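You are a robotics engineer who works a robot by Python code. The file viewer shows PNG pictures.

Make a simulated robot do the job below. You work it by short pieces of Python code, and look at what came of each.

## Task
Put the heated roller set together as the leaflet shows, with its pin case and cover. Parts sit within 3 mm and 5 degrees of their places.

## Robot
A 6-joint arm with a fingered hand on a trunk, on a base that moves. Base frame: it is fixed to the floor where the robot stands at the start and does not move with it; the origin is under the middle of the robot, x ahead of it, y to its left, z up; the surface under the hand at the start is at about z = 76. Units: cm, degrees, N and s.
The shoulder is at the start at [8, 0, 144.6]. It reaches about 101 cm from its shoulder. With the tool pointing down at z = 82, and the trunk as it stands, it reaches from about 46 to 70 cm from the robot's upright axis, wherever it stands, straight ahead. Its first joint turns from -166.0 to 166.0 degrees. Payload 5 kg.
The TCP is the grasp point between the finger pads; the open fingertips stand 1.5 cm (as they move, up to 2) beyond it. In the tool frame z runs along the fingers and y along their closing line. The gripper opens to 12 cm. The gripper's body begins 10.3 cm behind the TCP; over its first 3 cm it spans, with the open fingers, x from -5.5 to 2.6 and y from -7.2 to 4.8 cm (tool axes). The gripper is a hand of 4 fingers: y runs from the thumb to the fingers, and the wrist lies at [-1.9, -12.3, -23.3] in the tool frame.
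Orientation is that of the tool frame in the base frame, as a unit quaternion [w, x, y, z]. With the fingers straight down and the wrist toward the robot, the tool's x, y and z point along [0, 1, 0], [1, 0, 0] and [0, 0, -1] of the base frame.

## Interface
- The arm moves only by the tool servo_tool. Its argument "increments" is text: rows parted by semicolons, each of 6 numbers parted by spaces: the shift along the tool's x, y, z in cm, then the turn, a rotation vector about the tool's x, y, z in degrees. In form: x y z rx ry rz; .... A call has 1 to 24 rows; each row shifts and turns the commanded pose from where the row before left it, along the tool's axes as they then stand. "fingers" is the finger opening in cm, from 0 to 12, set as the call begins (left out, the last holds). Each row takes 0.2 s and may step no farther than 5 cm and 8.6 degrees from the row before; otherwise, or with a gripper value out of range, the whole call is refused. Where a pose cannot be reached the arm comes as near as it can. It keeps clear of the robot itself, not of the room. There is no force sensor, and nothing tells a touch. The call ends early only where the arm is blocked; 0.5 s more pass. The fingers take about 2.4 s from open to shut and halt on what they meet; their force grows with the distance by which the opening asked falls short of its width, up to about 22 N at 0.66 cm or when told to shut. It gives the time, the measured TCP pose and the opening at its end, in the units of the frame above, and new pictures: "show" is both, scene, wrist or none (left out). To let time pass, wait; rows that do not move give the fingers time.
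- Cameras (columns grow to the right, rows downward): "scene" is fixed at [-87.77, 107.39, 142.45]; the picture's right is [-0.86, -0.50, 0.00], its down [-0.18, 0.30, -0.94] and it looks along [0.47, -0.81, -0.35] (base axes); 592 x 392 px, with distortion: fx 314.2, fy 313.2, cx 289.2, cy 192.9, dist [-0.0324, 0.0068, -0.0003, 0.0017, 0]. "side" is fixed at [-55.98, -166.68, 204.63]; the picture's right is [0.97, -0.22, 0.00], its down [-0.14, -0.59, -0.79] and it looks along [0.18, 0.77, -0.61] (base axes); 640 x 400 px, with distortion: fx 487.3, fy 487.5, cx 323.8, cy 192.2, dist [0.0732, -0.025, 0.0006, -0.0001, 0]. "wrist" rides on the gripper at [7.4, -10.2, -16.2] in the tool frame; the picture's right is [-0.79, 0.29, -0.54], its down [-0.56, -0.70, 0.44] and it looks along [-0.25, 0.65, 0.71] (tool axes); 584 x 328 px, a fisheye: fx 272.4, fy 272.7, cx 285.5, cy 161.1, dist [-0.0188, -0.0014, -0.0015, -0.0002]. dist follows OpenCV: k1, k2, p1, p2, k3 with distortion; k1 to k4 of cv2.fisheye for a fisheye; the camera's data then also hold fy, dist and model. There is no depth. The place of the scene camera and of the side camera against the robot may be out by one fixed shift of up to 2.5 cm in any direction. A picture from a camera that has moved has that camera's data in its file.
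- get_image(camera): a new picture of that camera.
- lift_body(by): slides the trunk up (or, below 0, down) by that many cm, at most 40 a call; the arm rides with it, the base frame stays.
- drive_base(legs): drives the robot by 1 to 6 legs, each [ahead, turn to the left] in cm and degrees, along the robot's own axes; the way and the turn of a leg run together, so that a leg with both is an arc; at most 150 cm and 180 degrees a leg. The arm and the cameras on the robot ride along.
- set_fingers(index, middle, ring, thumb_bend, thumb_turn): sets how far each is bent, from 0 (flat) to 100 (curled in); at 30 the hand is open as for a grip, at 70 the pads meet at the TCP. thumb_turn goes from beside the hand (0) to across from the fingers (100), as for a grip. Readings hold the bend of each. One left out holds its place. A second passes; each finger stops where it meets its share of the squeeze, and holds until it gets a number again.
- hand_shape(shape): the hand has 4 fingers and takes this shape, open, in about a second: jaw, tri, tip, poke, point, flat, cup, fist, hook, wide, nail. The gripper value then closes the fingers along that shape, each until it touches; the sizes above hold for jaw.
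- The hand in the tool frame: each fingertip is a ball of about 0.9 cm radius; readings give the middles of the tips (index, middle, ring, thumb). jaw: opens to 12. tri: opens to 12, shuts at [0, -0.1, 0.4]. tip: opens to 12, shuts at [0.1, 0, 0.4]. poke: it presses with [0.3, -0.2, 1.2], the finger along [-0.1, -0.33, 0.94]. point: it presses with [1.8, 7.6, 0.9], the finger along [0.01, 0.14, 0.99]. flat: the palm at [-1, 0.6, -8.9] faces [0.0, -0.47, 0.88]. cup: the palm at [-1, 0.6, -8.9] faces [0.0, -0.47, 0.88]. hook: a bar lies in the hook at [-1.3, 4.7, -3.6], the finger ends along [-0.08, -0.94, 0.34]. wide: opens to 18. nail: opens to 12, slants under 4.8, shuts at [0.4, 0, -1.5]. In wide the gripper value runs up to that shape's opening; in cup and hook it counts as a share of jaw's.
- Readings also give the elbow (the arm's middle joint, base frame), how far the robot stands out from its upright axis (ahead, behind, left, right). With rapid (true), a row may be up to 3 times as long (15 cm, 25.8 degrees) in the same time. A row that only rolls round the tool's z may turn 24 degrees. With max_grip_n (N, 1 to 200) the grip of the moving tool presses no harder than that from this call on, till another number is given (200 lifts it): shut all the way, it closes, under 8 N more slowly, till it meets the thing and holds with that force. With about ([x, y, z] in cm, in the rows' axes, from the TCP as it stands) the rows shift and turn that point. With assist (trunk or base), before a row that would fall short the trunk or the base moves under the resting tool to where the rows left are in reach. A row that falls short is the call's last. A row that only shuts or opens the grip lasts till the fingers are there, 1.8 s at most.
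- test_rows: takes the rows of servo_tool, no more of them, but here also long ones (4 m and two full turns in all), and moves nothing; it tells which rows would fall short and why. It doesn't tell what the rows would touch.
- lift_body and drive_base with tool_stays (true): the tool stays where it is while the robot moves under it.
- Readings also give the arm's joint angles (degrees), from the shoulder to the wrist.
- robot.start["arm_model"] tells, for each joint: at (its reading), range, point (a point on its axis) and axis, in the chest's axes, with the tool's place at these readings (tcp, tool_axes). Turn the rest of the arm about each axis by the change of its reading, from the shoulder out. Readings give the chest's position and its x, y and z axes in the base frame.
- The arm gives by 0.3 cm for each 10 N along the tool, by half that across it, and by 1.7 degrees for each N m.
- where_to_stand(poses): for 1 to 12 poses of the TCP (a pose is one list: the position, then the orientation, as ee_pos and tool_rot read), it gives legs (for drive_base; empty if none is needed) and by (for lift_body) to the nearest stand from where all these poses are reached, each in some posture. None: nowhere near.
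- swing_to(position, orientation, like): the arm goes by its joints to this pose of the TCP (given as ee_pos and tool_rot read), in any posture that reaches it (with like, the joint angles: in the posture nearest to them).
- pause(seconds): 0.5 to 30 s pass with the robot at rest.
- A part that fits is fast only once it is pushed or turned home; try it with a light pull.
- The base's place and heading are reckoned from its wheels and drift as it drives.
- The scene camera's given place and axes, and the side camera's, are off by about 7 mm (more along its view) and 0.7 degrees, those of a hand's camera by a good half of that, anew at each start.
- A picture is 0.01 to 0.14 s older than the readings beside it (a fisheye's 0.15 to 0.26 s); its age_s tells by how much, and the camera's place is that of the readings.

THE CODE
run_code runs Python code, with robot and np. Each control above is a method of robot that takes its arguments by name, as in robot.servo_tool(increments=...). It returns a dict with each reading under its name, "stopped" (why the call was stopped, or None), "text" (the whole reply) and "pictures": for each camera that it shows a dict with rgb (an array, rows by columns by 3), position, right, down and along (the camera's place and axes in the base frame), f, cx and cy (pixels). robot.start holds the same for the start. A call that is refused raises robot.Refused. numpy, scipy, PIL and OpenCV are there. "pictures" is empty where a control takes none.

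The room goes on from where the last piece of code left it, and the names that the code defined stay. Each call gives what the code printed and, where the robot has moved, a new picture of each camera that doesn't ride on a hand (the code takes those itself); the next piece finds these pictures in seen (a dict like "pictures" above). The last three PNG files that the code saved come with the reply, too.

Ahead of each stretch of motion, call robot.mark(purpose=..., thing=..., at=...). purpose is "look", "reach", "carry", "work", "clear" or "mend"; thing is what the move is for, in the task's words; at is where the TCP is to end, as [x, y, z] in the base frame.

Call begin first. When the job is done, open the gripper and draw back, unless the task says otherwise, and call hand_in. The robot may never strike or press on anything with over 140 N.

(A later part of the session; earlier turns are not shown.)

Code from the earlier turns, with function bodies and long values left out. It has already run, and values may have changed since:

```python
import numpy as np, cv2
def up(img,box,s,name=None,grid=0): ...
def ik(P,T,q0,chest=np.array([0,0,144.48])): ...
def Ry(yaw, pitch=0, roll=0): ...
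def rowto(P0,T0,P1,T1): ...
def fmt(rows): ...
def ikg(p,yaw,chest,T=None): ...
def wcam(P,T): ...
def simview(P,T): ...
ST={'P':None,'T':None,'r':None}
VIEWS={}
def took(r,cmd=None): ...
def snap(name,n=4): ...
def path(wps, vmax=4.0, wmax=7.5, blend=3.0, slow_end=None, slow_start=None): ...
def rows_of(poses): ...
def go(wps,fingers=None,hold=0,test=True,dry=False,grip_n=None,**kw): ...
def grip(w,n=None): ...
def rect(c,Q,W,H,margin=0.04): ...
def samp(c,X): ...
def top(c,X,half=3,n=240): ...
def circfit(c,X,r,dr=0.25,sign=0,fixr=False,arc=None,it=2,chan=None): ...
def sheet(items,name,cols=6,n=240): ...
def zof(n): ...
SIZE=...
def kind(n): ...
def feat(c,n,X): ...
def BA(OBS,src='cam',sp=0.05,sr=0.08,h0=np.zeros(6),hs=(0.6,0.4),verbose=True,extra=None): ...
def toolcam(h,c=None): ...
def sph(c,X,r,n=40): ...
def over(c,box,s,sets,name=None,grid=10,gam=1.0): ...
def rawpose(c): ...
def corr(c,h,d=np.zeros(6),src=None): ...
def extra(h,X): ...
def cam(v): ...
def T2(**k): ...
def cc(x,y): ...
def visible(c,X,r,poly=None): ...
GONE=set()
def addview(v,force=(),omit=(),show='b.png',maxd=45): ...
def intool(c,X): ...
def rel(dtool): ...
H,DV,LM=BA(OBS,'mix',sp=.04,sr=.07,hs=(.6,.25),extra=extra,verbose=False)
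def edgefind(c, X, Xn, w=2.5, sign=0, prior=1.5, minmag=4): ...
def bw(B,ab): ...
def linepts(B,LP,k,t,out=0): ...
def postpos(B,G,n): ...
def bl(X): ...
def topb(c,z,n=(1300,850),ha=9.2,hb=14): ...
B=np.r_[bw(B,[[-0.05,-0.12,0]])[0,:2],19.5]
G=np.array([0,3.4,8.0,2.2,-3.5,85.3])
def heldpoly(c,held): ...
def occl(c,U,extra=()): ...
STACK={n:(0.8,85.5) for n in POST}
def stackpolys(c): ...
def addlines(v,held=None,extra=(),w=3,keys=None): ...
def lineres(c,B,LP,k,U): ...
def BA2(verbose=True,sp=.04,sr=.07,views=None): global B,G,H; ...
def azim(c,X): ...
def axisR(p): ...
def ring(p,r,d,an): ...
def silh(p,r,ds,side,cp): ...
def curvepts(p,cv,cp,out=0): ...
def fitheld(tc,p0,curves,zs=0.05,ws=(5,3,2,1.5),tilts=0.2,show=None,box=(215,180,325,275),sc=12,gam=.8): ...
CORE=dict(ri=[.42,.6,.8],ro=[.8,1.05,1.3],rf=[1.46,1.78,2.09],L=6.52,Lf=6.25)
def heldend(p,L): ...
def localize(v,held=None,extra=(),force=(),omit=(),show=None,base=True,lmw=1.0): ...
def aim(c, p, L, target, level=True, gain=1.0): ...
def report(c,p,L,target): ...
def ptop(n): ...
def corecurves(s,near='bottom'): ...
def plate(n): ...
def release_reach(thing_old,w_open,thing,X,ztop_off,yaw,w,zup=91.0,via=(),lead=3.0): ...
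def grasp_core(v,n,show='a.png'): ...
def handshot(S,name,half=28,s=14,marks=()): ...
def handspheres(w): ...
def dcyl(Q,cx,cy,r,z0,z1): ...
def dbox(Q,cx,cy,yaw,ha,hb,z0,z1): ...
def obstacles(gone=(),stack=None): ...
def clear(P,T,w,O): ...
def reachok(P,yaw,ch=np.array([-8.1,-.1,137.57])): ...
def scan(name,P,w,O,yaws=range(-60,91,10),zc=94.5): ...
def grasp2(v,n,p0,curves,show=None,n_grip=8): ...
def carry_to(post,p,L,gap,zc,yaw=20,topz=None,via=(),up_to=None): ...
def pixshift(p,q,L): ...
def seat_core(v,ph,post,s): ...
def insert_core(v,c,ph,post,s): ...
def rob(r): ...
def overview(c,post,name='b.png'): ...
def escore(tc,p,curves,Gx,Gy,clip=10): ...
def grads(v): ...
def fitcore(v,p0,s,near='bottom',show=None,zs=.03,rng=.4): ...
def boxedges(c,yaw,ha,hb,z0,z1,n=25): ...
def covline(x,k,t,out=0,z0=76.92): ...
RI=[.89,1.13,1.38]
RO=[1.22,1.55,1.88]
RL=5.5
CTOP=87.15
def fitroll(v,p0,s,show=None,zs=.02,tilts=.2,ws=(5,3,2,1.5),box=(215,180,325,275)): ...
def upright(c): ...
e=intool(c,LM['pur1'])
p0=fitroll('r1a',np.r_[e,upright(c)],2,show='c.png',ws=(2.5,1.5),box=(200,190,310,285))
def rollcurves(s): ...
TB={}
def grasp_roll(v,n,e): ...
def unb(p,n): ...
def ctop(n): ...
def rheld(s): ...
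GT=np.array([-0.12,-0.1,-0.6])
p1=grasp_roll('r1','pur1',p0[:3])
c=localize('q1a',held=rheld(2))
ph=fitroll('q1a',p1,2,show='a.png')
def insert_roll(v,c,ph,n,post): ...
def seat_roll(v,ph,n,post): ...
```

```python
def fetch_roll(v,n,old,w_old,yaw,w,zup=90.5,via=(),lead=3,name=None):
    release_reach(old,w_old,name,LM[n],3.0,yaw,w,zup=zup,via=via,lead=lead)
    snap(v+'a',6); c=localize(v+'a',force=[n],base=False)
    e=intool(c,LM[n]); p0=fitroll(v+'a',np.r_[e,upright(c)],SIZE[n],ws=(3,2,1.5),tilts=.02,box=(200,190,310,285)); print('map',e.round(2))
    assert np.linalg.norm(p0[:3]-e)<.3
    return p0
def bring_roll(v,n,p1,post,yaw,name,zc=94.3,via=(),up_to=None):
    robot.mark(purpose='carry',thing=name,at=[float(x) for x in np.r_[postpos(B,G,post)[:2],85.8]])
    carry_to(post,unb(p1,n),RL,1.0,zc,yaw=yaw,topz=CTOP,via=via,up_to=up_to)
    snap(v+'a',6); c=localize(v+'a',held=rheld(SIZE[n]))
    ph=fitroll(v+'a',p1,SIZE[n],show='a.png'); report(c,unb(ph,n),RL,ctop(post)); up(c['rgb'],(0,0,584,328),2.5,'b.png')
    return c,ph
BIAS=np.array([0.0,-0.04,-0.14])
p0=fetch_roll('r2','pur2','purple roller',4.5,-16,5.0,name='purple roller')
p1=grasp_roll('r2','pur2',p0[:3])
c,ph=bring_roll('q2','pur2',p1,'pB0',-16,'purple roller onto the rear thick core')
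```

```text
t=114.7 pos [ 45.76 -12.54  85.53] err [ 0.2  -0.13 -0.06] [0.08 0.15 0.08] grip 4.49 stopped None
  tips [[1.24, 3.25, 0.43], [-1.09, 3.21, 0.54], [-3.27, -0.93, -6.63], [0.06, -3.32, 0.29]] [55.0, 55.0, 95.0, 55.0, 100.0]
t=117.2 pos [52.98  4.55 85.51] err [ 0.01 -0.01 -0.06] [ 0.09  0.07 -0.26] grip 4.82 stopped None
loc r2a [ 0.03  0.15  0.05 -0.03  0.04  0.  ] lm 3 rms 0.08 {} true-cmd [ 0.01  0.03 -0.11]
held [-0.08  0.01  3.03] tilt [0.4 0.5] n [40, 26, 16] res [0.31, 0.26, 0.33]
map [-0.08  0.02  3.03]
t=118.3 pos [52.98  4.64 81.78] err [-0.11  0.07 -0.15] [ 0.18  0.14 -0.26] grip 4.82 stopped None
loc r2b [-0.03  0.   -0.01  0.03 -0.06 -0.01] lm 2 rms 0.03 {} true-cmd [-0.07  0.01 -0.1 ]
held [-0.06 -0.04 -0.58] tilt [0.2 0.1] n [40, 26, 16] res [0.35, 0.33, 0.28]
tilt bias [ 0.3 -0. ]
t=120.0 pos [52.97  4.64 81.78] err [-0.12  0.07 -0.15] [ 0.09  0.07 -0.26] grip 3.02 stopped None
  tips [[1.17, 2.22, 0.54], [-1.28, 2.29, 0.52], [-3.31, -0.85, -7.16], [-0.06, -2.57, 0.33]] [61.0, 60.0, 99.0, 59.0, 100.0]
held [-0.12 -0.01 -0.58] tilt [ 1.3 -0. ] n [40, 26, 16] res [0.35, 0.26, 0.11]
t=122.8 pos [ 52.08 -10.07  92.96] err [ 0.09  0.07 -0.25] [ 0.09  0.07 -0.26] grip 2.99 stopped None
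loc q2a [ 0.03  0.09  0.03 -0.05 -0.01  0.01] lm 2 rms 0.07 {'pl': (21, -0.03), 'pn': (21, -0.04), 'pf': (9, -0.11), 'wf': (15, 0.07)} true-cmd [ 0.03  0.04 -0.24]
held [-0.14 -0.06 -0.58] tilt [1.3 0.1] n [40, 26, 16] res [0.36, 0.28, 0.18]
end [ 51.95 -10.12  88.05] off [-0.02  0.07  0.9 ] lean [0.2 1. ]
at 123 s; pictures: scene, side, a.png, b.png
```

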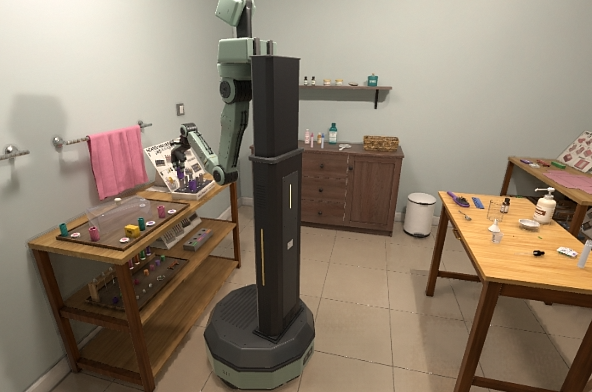

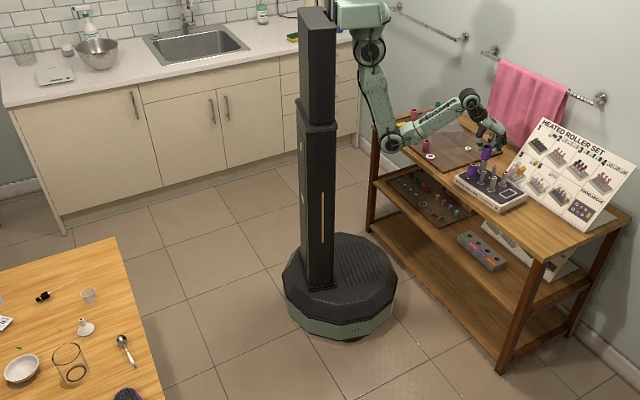

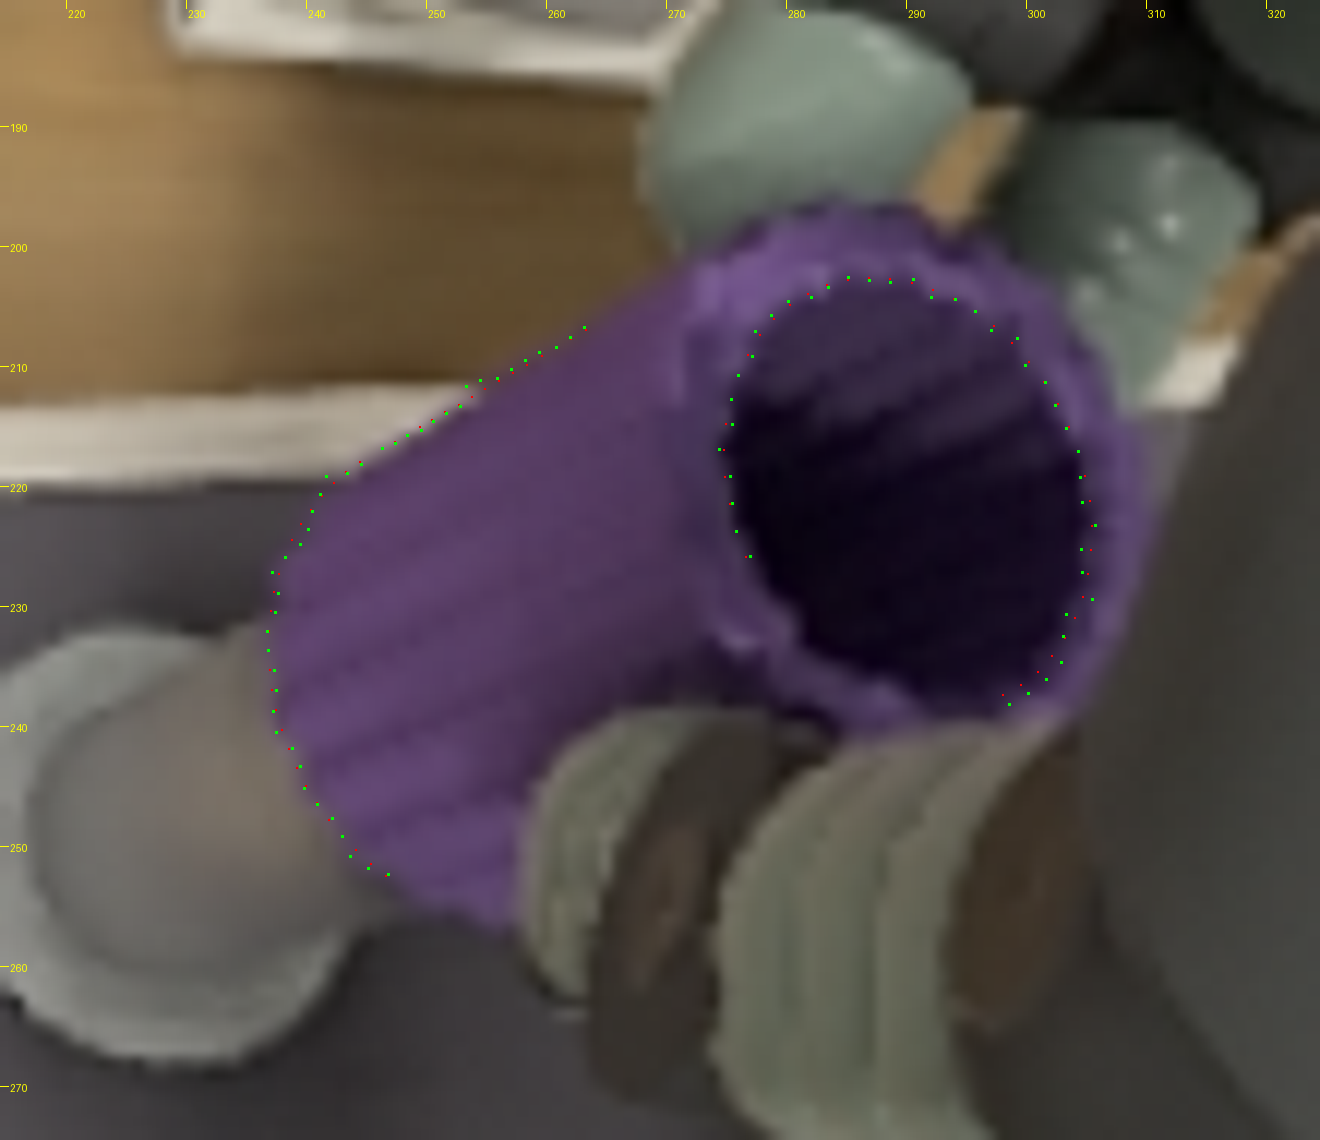

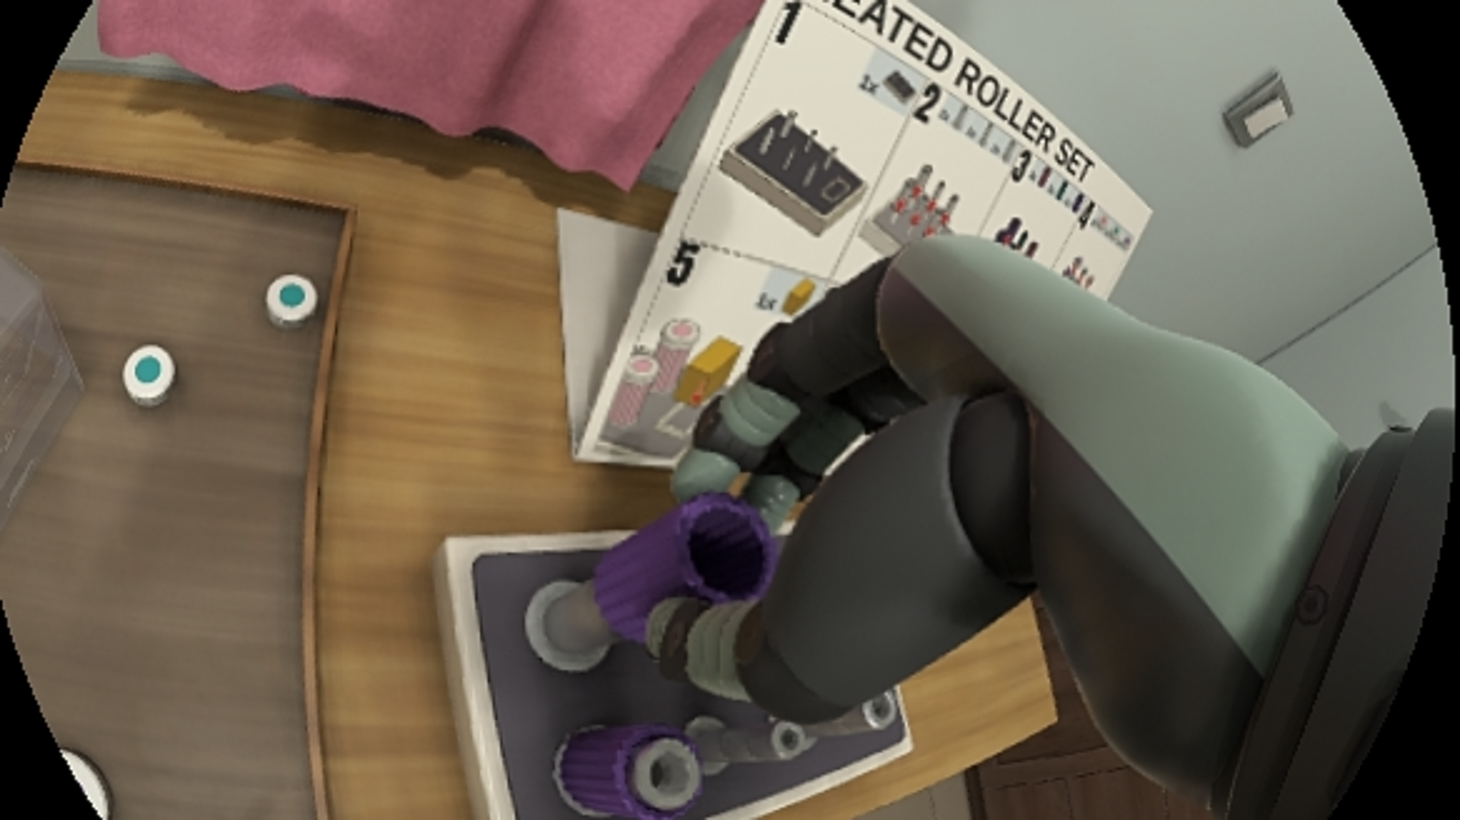

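```python
insert_roll('q2',c,ph,'pur2','pB0')
p0=fetch_roll('r3','teal_near','purple roller',4.5,10,3.8,name='teal roller')
p1=grasp_roll('r3','teal_near',p0[:3])
c,ph=bring_roll('q3','teal_near',p1,'pA1',-15,'teal roller onto the front thin core',up_to=93.5)
```

```text
t=124.3 pos [ 52.06 -10.06  91.17] err [ 0.03  0.06 -0.04] [0.03 0.15 0.31] grip 2.99 stopped None
loc q2b [ 0.06  0.06 -0.07 -0.03  0.02  0.03] lm 2 rms 0.05 {'pl': (21, 0.01), 'pn': (21, 0.0), 'pf': (9, -0.21), 'wf': (16, 0.08)} true-cmd [-0.09  0.04 -0.08]
held [-0.14 -0.06 -0.58] tilt [1.5 0.3] n [40, 26, 16] res [0.37, 0.36, 0.22]
end [ 51.86 -10.19  86.21] off [-0.11  0.   -0.94] lean [0.2 0. ]
px [0.1 0.3]
t=125.7 pos [ 51.96 -10.04  85.75] err [-0.12  0.09 -0.04] [0.03 0.15 0.31] grip 2.99 stopped None
loc q2c [ 0.13  0.05 -0.06 -0.04 -0.09  0.1 ] lm 2 rms 0.11 {'pl': (20, -0.04), 'pn': (11, -0.0), 'pf': (9, -0.19), 'wf': (15, 0.26)} true-cmd [-0.14 -0.04  0.04]
held [ 0.07 -0.13 -0.58] tilt [-1.9  1.3] n [28, 26, 16] res [0.74, 0.26, 0.46]
end [ 51.87 -10.37  80.92] off [-0.1  -0.18  0.03] lean [ 0.3 -3.3]
px [2.5 1.2]
t=127.2 pos [ 51.99 -10.05  85.74] err [-0.09  0.08 -0.05] [0.03 0.15 0.31] grip 4.58 stopped None
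  tips [[1.16, 3.2, 0.54], [-1.26, 3.11, 0.53], [-3.32, -0.76, -6.73], [0.03, -3.32, 0.26]] [55.0, 55.0, 96.0, 54.0, 100.0]
t=131.1 pos [33.99 30.46 85.58] err [0.03 0.05 0.01] [ 0.01 -0.16 -0.02] grip 3.69 stopped None
loc r3a [ 0.05  0.02  0.11 -0.01 -0.13  0.05] lm 6 rms 0.22 {} true-cmd [ 0.12 -0.09  0.1 ]
held [ 0.1  -0.12  3.24] tilt [-0.4 -0.2] n [40, 26, 16] res [0.24, 0.16, 0.12]
map [ 0.07 -0.12  3.24]
t=132.2 pos [33.93 30.61 81.75] err [ 0.03 -0.02  0.02] [ 0.01 -0.16 -0.02] grip 3.69 stopped None
loc r3b [-0.11  0.    0.08  0.06 -0.04  0.01] lm 5 rms 0.1 {} true-cmd [ 0.07 -0.05 -0.  ]
held [-0.18 -0.07 -0.7 ] tilt [ 1.7 -1.6] n [40, 25, 16] res [0.29, 0.78, 0.21]
tilt bias [ 1.6 -1.5]
t=133.5 pos [33.93 30.61 81.77] err [ 0.03 -0.02  0.04] [ 0.01 -0.16 -0.02] grip 1.55 stopped None
  tips [[1.12, 1.25, 0.44], [-1.09, 1.62, 0.48], [-3.37, -0.76, -6.57], [0.0, -2.18, 0.5]] [67.0, 65.0, 95.0, 63.0, 100.0]
held [-0.03 -0.25 -0.7 ] tilt [ 0.3 -3. ] n [35, 24, 16] res [0.42, 0.45, 0.25]
t=138.1 pos [ 47.76 -17.74  92.89] err [-0.12  0.1  -0.2 ] [-0.21  0.27  0.14] grip 1.42 stopped None
loc q3a [ 0.02  0.01  0.01 -0.01 -0.08  0.12] lm 2 rms 0.08 {'pl': (24, -0.07), 'pn': (23, -0.01), 'pf': (9, 0.03), 'wf': (15, -0.06)} true-cmd [-0.07  0.08 -0.03]
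held [-0.11 -0.16 -0.7 ] tilt [ 1.6 -1.8] n [40, 26, 16] res [0.23, 0.47, 0.24]
end [ 47.57 -17.82  88.26] off [0.12 0.1  1.11] lean [-0.6  0. ]
at 138 s; pictures: scene, side, a.png, b.png
```

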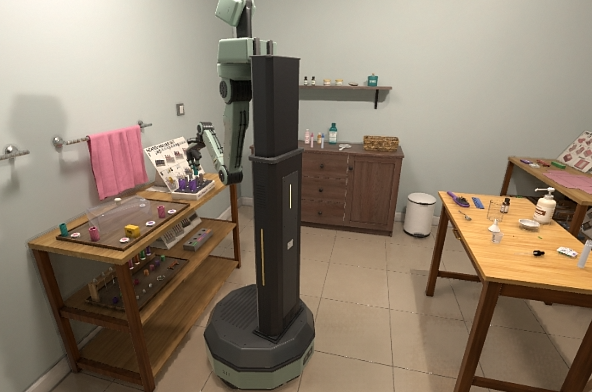

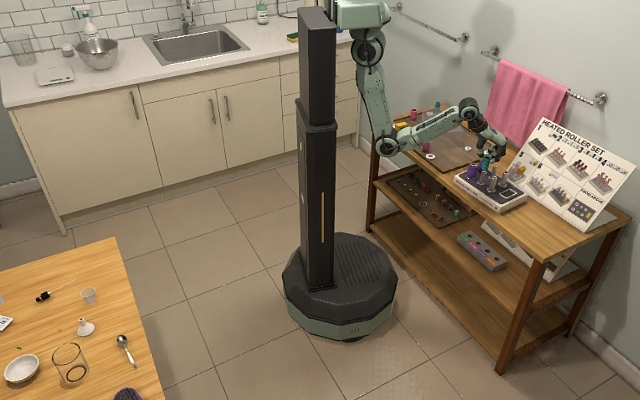

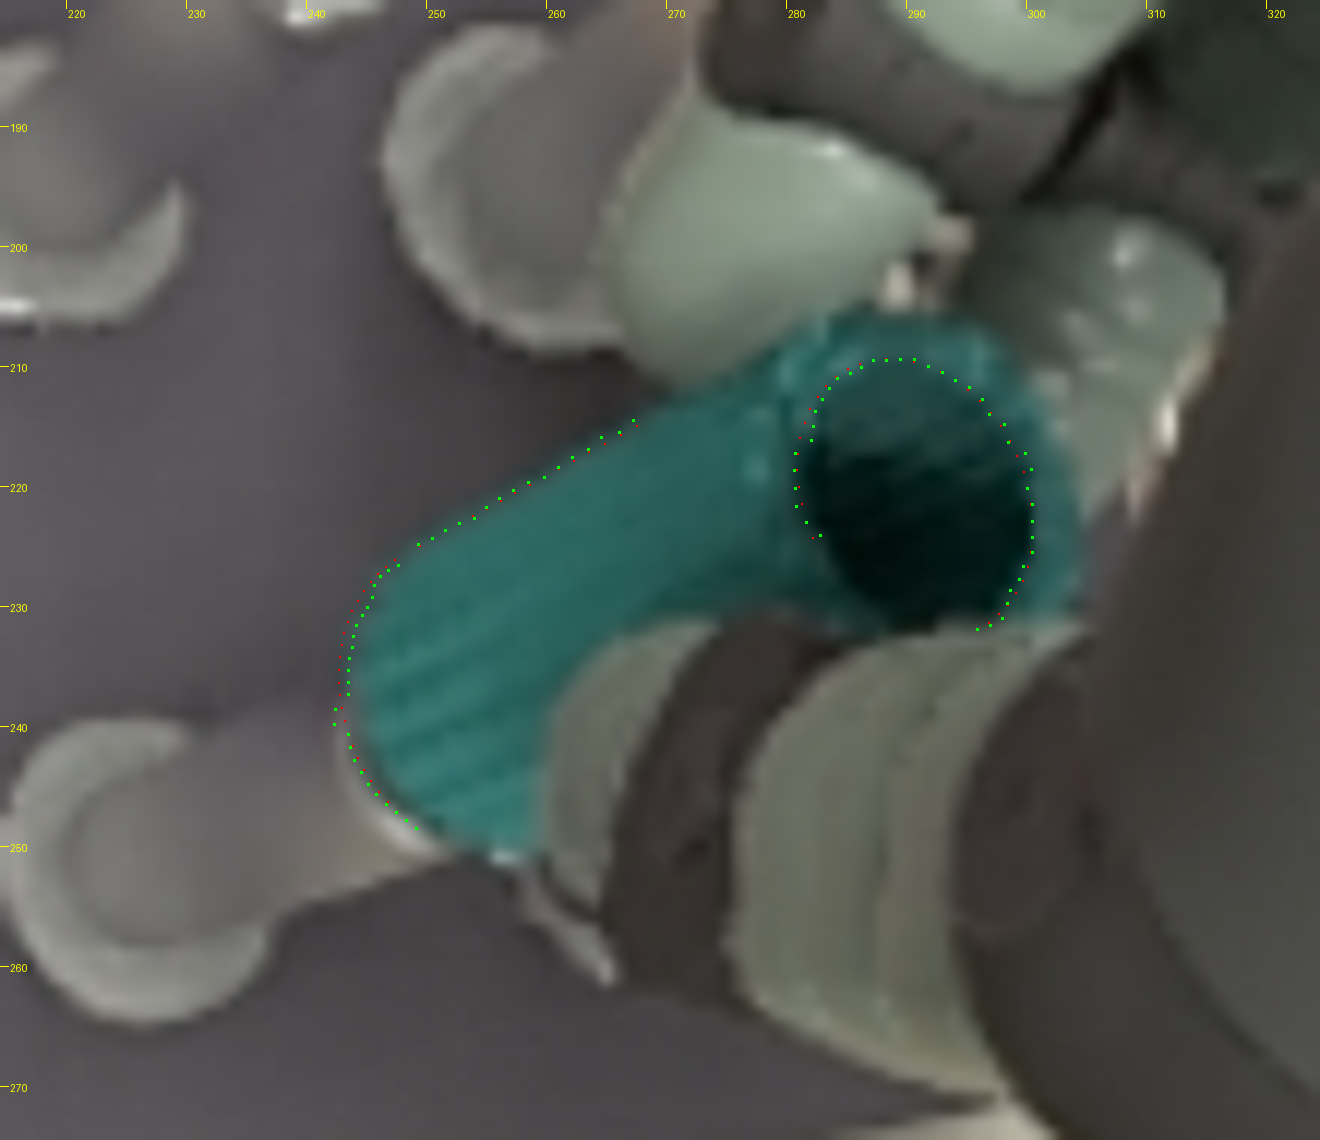

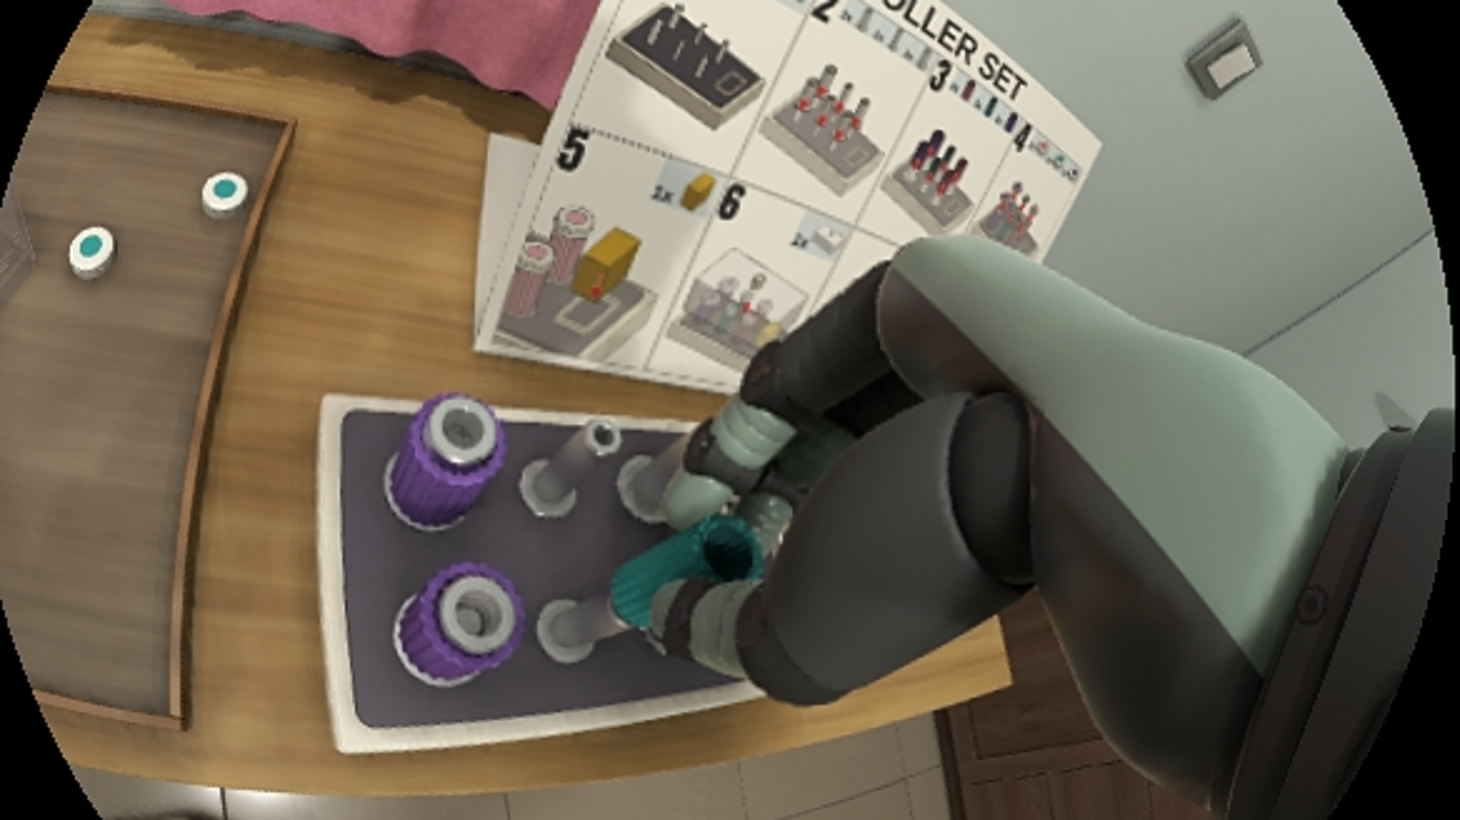

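```python
CH=[(1,-.8,-.2),(-1,1,0),(0,1,-1)]
def rollcurves(s):
    a=-54
    return [dict(t='ring',r=RI[s],d=0,an=(a+5,a+275),sign=1,n=40),
            dict(t='ring',r=RO[s],d=5.33,an=(a-30,a+82),n=26,sign=CH[s]),
            dict(t='sil',r=RO[s],d=(2.1,5.1),side=1,n=16,sign=CH[s])]
for v,n in [('r1','pur1'),('r2','pur2'),('r3','teal_near')]:
    for k in 'ab':
        c_=cam(v+k); e=intool(c_,LM[n]); q=fitroll(v+k,np.r_[e,upright(c_)],SIZE[n],ws=(3,2,1.5),show='b.png' if k=='b' else None); print('   bias',v+k,np.degrees(q[3:5]-upright(c_)).round(1))
TB['teal_near']=q[3:5]-upright(c_)
ph=fitroll('q3a',ph,0,show='a.png'); report(c,unb(ph,'teal_near'),RL,ctop('pA1'))
```

```text
held [-0.12  0.16  3.22] tilt [0.4 0.7] n [40, 26, 16] res [0.35, 0.11, 0.13]
   bias r1a [0.2 0.4]
held [-0.06 -0.18 -0.73] tilt [0.5 1.1] n [40, 26, 16] res [0.37, 0.21, 0.2]
   bias r1b [0.4 0.8]
held [-0.08  0.01  3.03] tilt [0.3 0.9] n [40, 26, 16] res [0.33, 0.2, 0.24]
   bias r2a [0.4 0.6]
held [-0.05 -0.03 -0.58] tilt [0.2 0.3] n [40, 26, 16] res [0.37, 0.19, 0.22]
   bias r2b [0.2 0.2]
held [ 0.1  -0.12  3.24] tilt [-0.2 -0.2] n [40, 26, 16] res [0.23, 0.07, 0.05]
   bias r3a [-0.1 -0. ]
held [-0.19 -0.07 -0.7 ] tilt [0.5 0.2] n [40, 26, 16] res [0.29, 0.18, 0.1]
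   bias r3b [0.4 0.3]
held [-0.11 -0.17 -0.7 ] tilt [ 0.7 -0.4] n [40, 26, 16] res [0.2, 0.18, 0.16]
end [ 47.54 -17.78  88.26] off [0.08 0.14 1.11] lean [-0.9  0.4]
at 138 s; pictures: b.png, a.png
```

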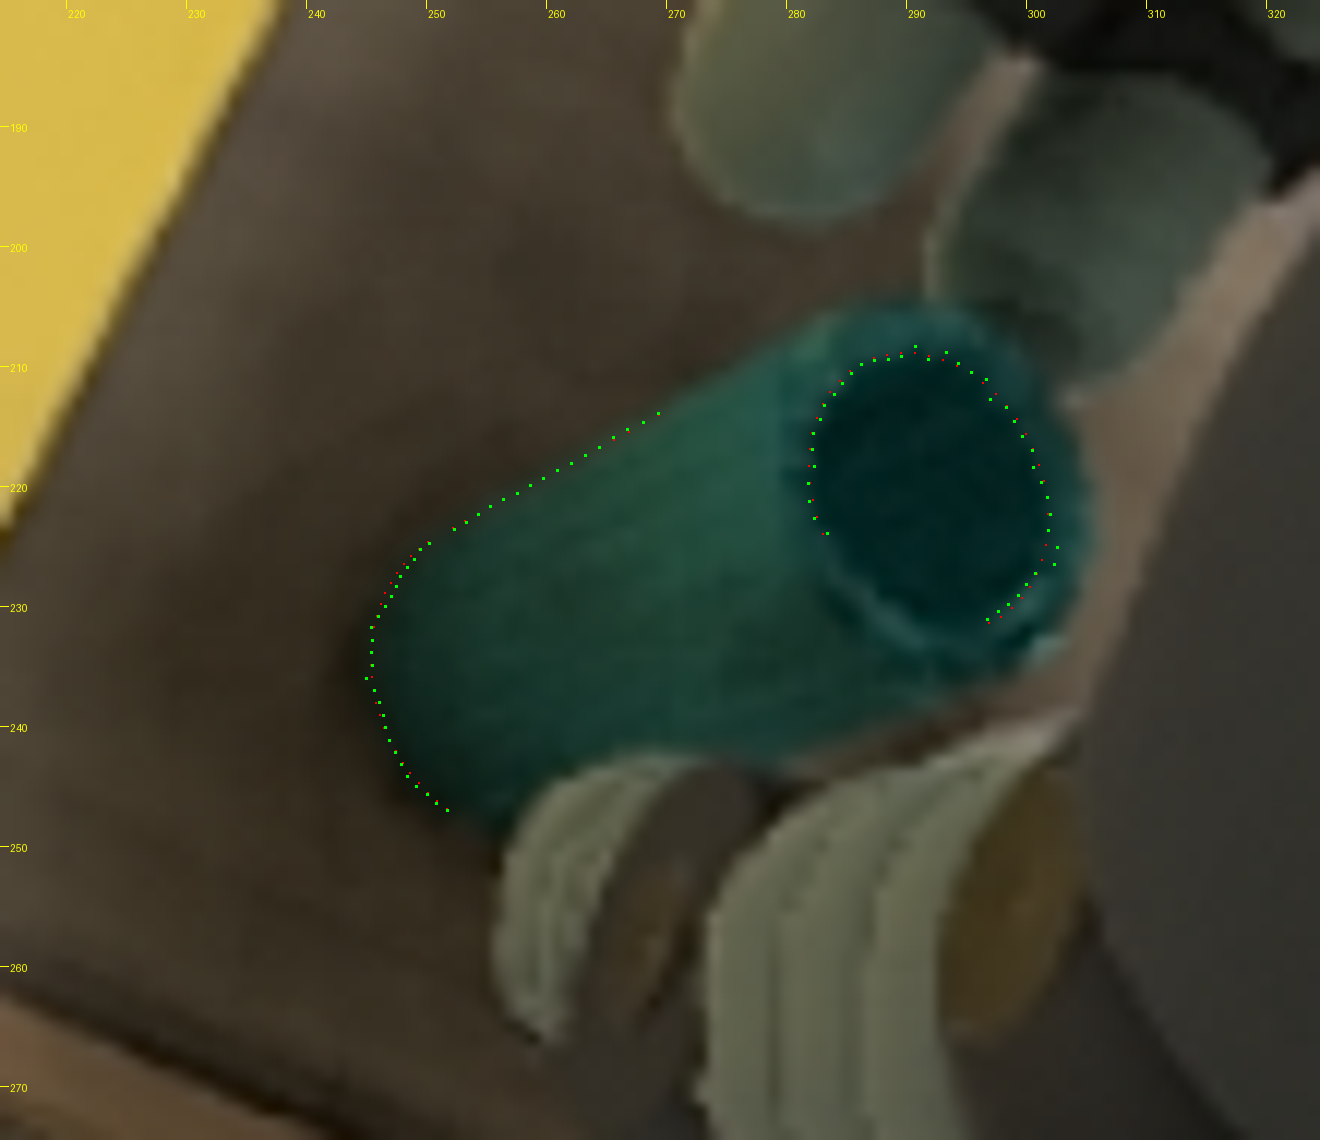

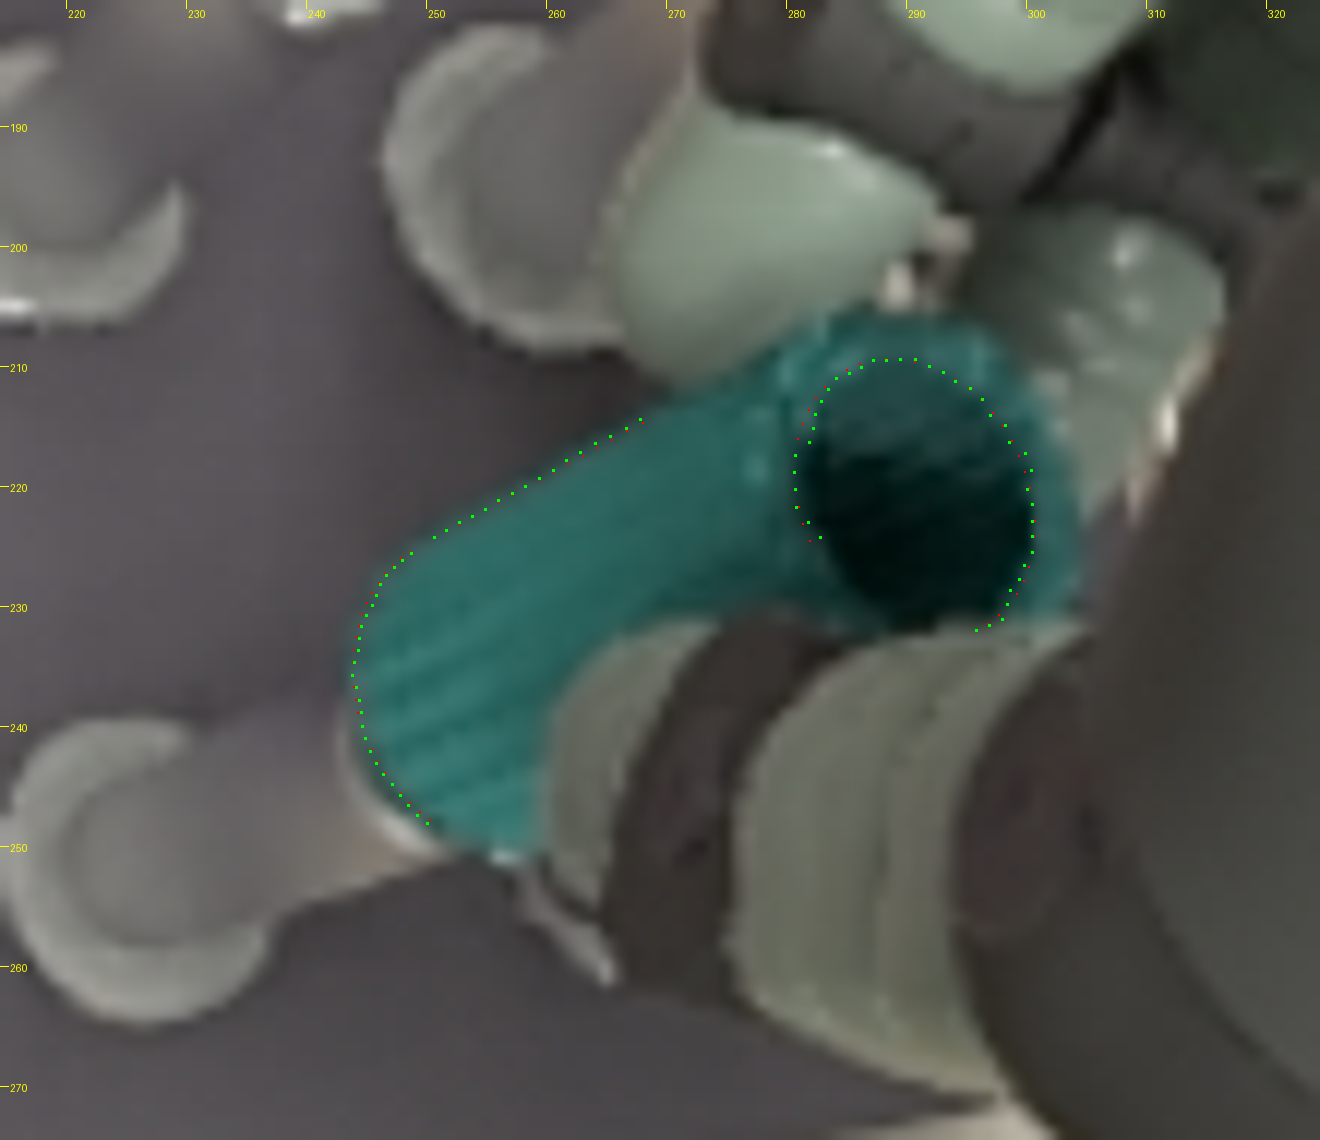

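```python
def seat_roll(v,ph,n,post):
    s=SIZE[n]; c=cam(v+'b'); p2=fitroll(v+'b',ph,s,zs=.01,show='c.png'); o=report(c,unb(p2,n),RL,ctop(post)); d=pixshift(ph,p2,RL); print('px',d.round(1))
    assert np.hypot(o[0],o[1])<.22 and o[2]<-.7 and d[0]<1.8 and d[1]<3,'check'
    tg=plate(post)+[0,0,.3]
    go([aim(c,unb(p2,n),RL,tg+[o[0]/2,o[1]/2,-.1],level=False)],vmax=1.3,slow_end=(.3,.4),hold=1)
    snap(v+'c',6); c=localize(v+'c',held=rheld(s)); cv=rollcurves(s); cv[0]['an']=(-54-10,-54+70); cv[0]['n']=14
    p3=fitheld(toolcam(H,VIEWS[v+'c']),p2,cv,zs=.01,tilts=.02,ws=(3,2,1.5),show='c.png'); o=report(c,unb(p3,n),RL,tg); d=pixshift(p2,p3,RL); print('px',d.round(1))
    assert abs(o[2])<.35 and d.max()<3
insert_roll('q3',c,ph,'teal_near','pA1')
p0=fetch_roll('r4','teal_far','teal roller',3.2,35,3.8,zup=92.5,name='teal roller',lead=4)
p1=grasp_roll('r4','teal_far',p0[:3])
c,ph=bring_roll('q4','teal_far',p1,'pB1',-3,'teal roller onto the rear thin core',zc=95,up_to=94)
```

```text
t=139.6 pos [ 47.7  -17.98  90.7 ] err [-0.02 -0.03 -0.18] [-0.07  0.18  0.05] grip 1.41 stopped None
loc q3b [-0.04  0.08  0.02 -0.04  0.    0.02] lm 2 rms 0.08 {'pl': (24, 0.03), 'pn': (21, 0.01), 'pf': (7, -0.02), 'wf': (12, -0.03)} true-cmd [-0.03 -0.05 -0.1 ]
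held [-0.14 -0.16 -0.7 ] tilt [ 2.2 -1.1] n [40, 26, 16] res [0.27, 0.11, 0.15]
end [ 47.47 -17.92  85.98] off [ 0.01  0.   -1.17] lean [-0.3  1.6]
px [0.3 1.3]
t=140.9 pos [ 47.74 -17.84  85.73] err [0.02 0.11 0.04] [-0.25  0.04  0.21] grip 1.43 stopped None
loc q3c [ 0.04  0.03 -0.06 -0.02 -0.06  0.01] lm 2 rms 0.05 {'pl': (24, -0.01), 'pn': (16, 0.01), 'pf': (5, 0.17), 'wf': (9, -0.02)} true-cmd [-0.05  0.03  0.12]
held [-0.   -0.26 -0.7 ] tilt [-0.7  0.3] n [14, 26, 16] res [0.21, 0.21, 0.1]
end [ 47.46 -18.    81.01] off [ 0.   -0.08  0.12] lean [ 0.5 -1.6]
px [1.8 1.5]
t=142.5 pos [ 47.81 -18.02  85.61] err [ 0.09 -0.07 -0.08] [-0.32  0.13  0.04] grip 3.06 stopped None
  tips [[1.05, 2.45, 0.5], [-1.16, 2.46, 0.5], [-3.33, -0.83, -6.67], [0.01, -2.57, 0.39]] [59.0, 59.0, 95.0, 60.0, 100.0]
t=147.4 pos [58.29 51.98 85.47] err [-0.16  0.07 -0.1 ] [-0.15 -0.05 -0.03] grip 3.58 stopped None
loc r4a [ 0.03 -0.02  0.01  0.03  0.03  0.  ] lm 1 rms 0.01 {} true-cmd [-0.17  0.15 -0.08]
held [-0.23  0.02  3.06] tilt [0.9 0.6] n [40, 26, 16] res [0.33, 0.22, 0.35]
map [-0.24  0.03  3.06]
t=148.5 pos [58.48 51.8  81.71] err [-0.13 -0.09 -0.2 ] [-0.15 -0.05 -0.03] grip 3.58 stopped None
loc r4b [ 0.03 -0.08  0.02  0.11  0.04  0.03] lm 1 rms 0.02 {} true-cmd [ 0.    0.02 -0.19]
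held [-0.04  0.05 -0.72] tilt [ 2.3 -2.8] n [35, 26, 16] res [0.4, 0.15, 0.11]
tilt bias [ 2.2 -2.8]
t=150.2 pos [58.47 51.79 81.71] err [-0.14 -0.1  -0.2 ] [-0.15 -0.05 -0.03] grip 1.61 stopped None
  tips [[1.2, 1.58, 0.48], [-1.13, 1.72, 0.46], [-3.26, -0.87, -7.19], [0.0, -1.88, 0.4]] [65.0, 64.0, 99.0, 65.0, 100.0]
held [ 0.11  0.12 -0.72] tilt [-1.  -1.5] n [28, 26, 16] res [0.62, 0.12, 0.24]
t=155.3 pos [ 53.57 -15.31  92.89] err [-0.09  0.08 -0.17] [ 0.17  0.16 -0.08] grip 1.62 stopped None
loc q4a [-0.05  0.03 -0.01 -0.01 -0.08 -0.02] lm 2 rms 0.04 {'pl': (24, -0.02), 'pr': (5, -0.01), 'pf': (10, 0.01), 'wr': (5, -0.19), 'wf': (17, 0.06)} true-cmd [-0.11 -0.   -0.17]
held [ 0.01  0.08 -0.72] tilt [-0.8 -1.2] n [40, 26, 16] res [0.4, 0.05, 0.04]
end [ 53.76 -15.68  88.12] off [-0.14 -0.03  0.97] lean [ 1.3 -2.9]
at 155 s; pictures: scene, side, c.png, a.png, b.png
```

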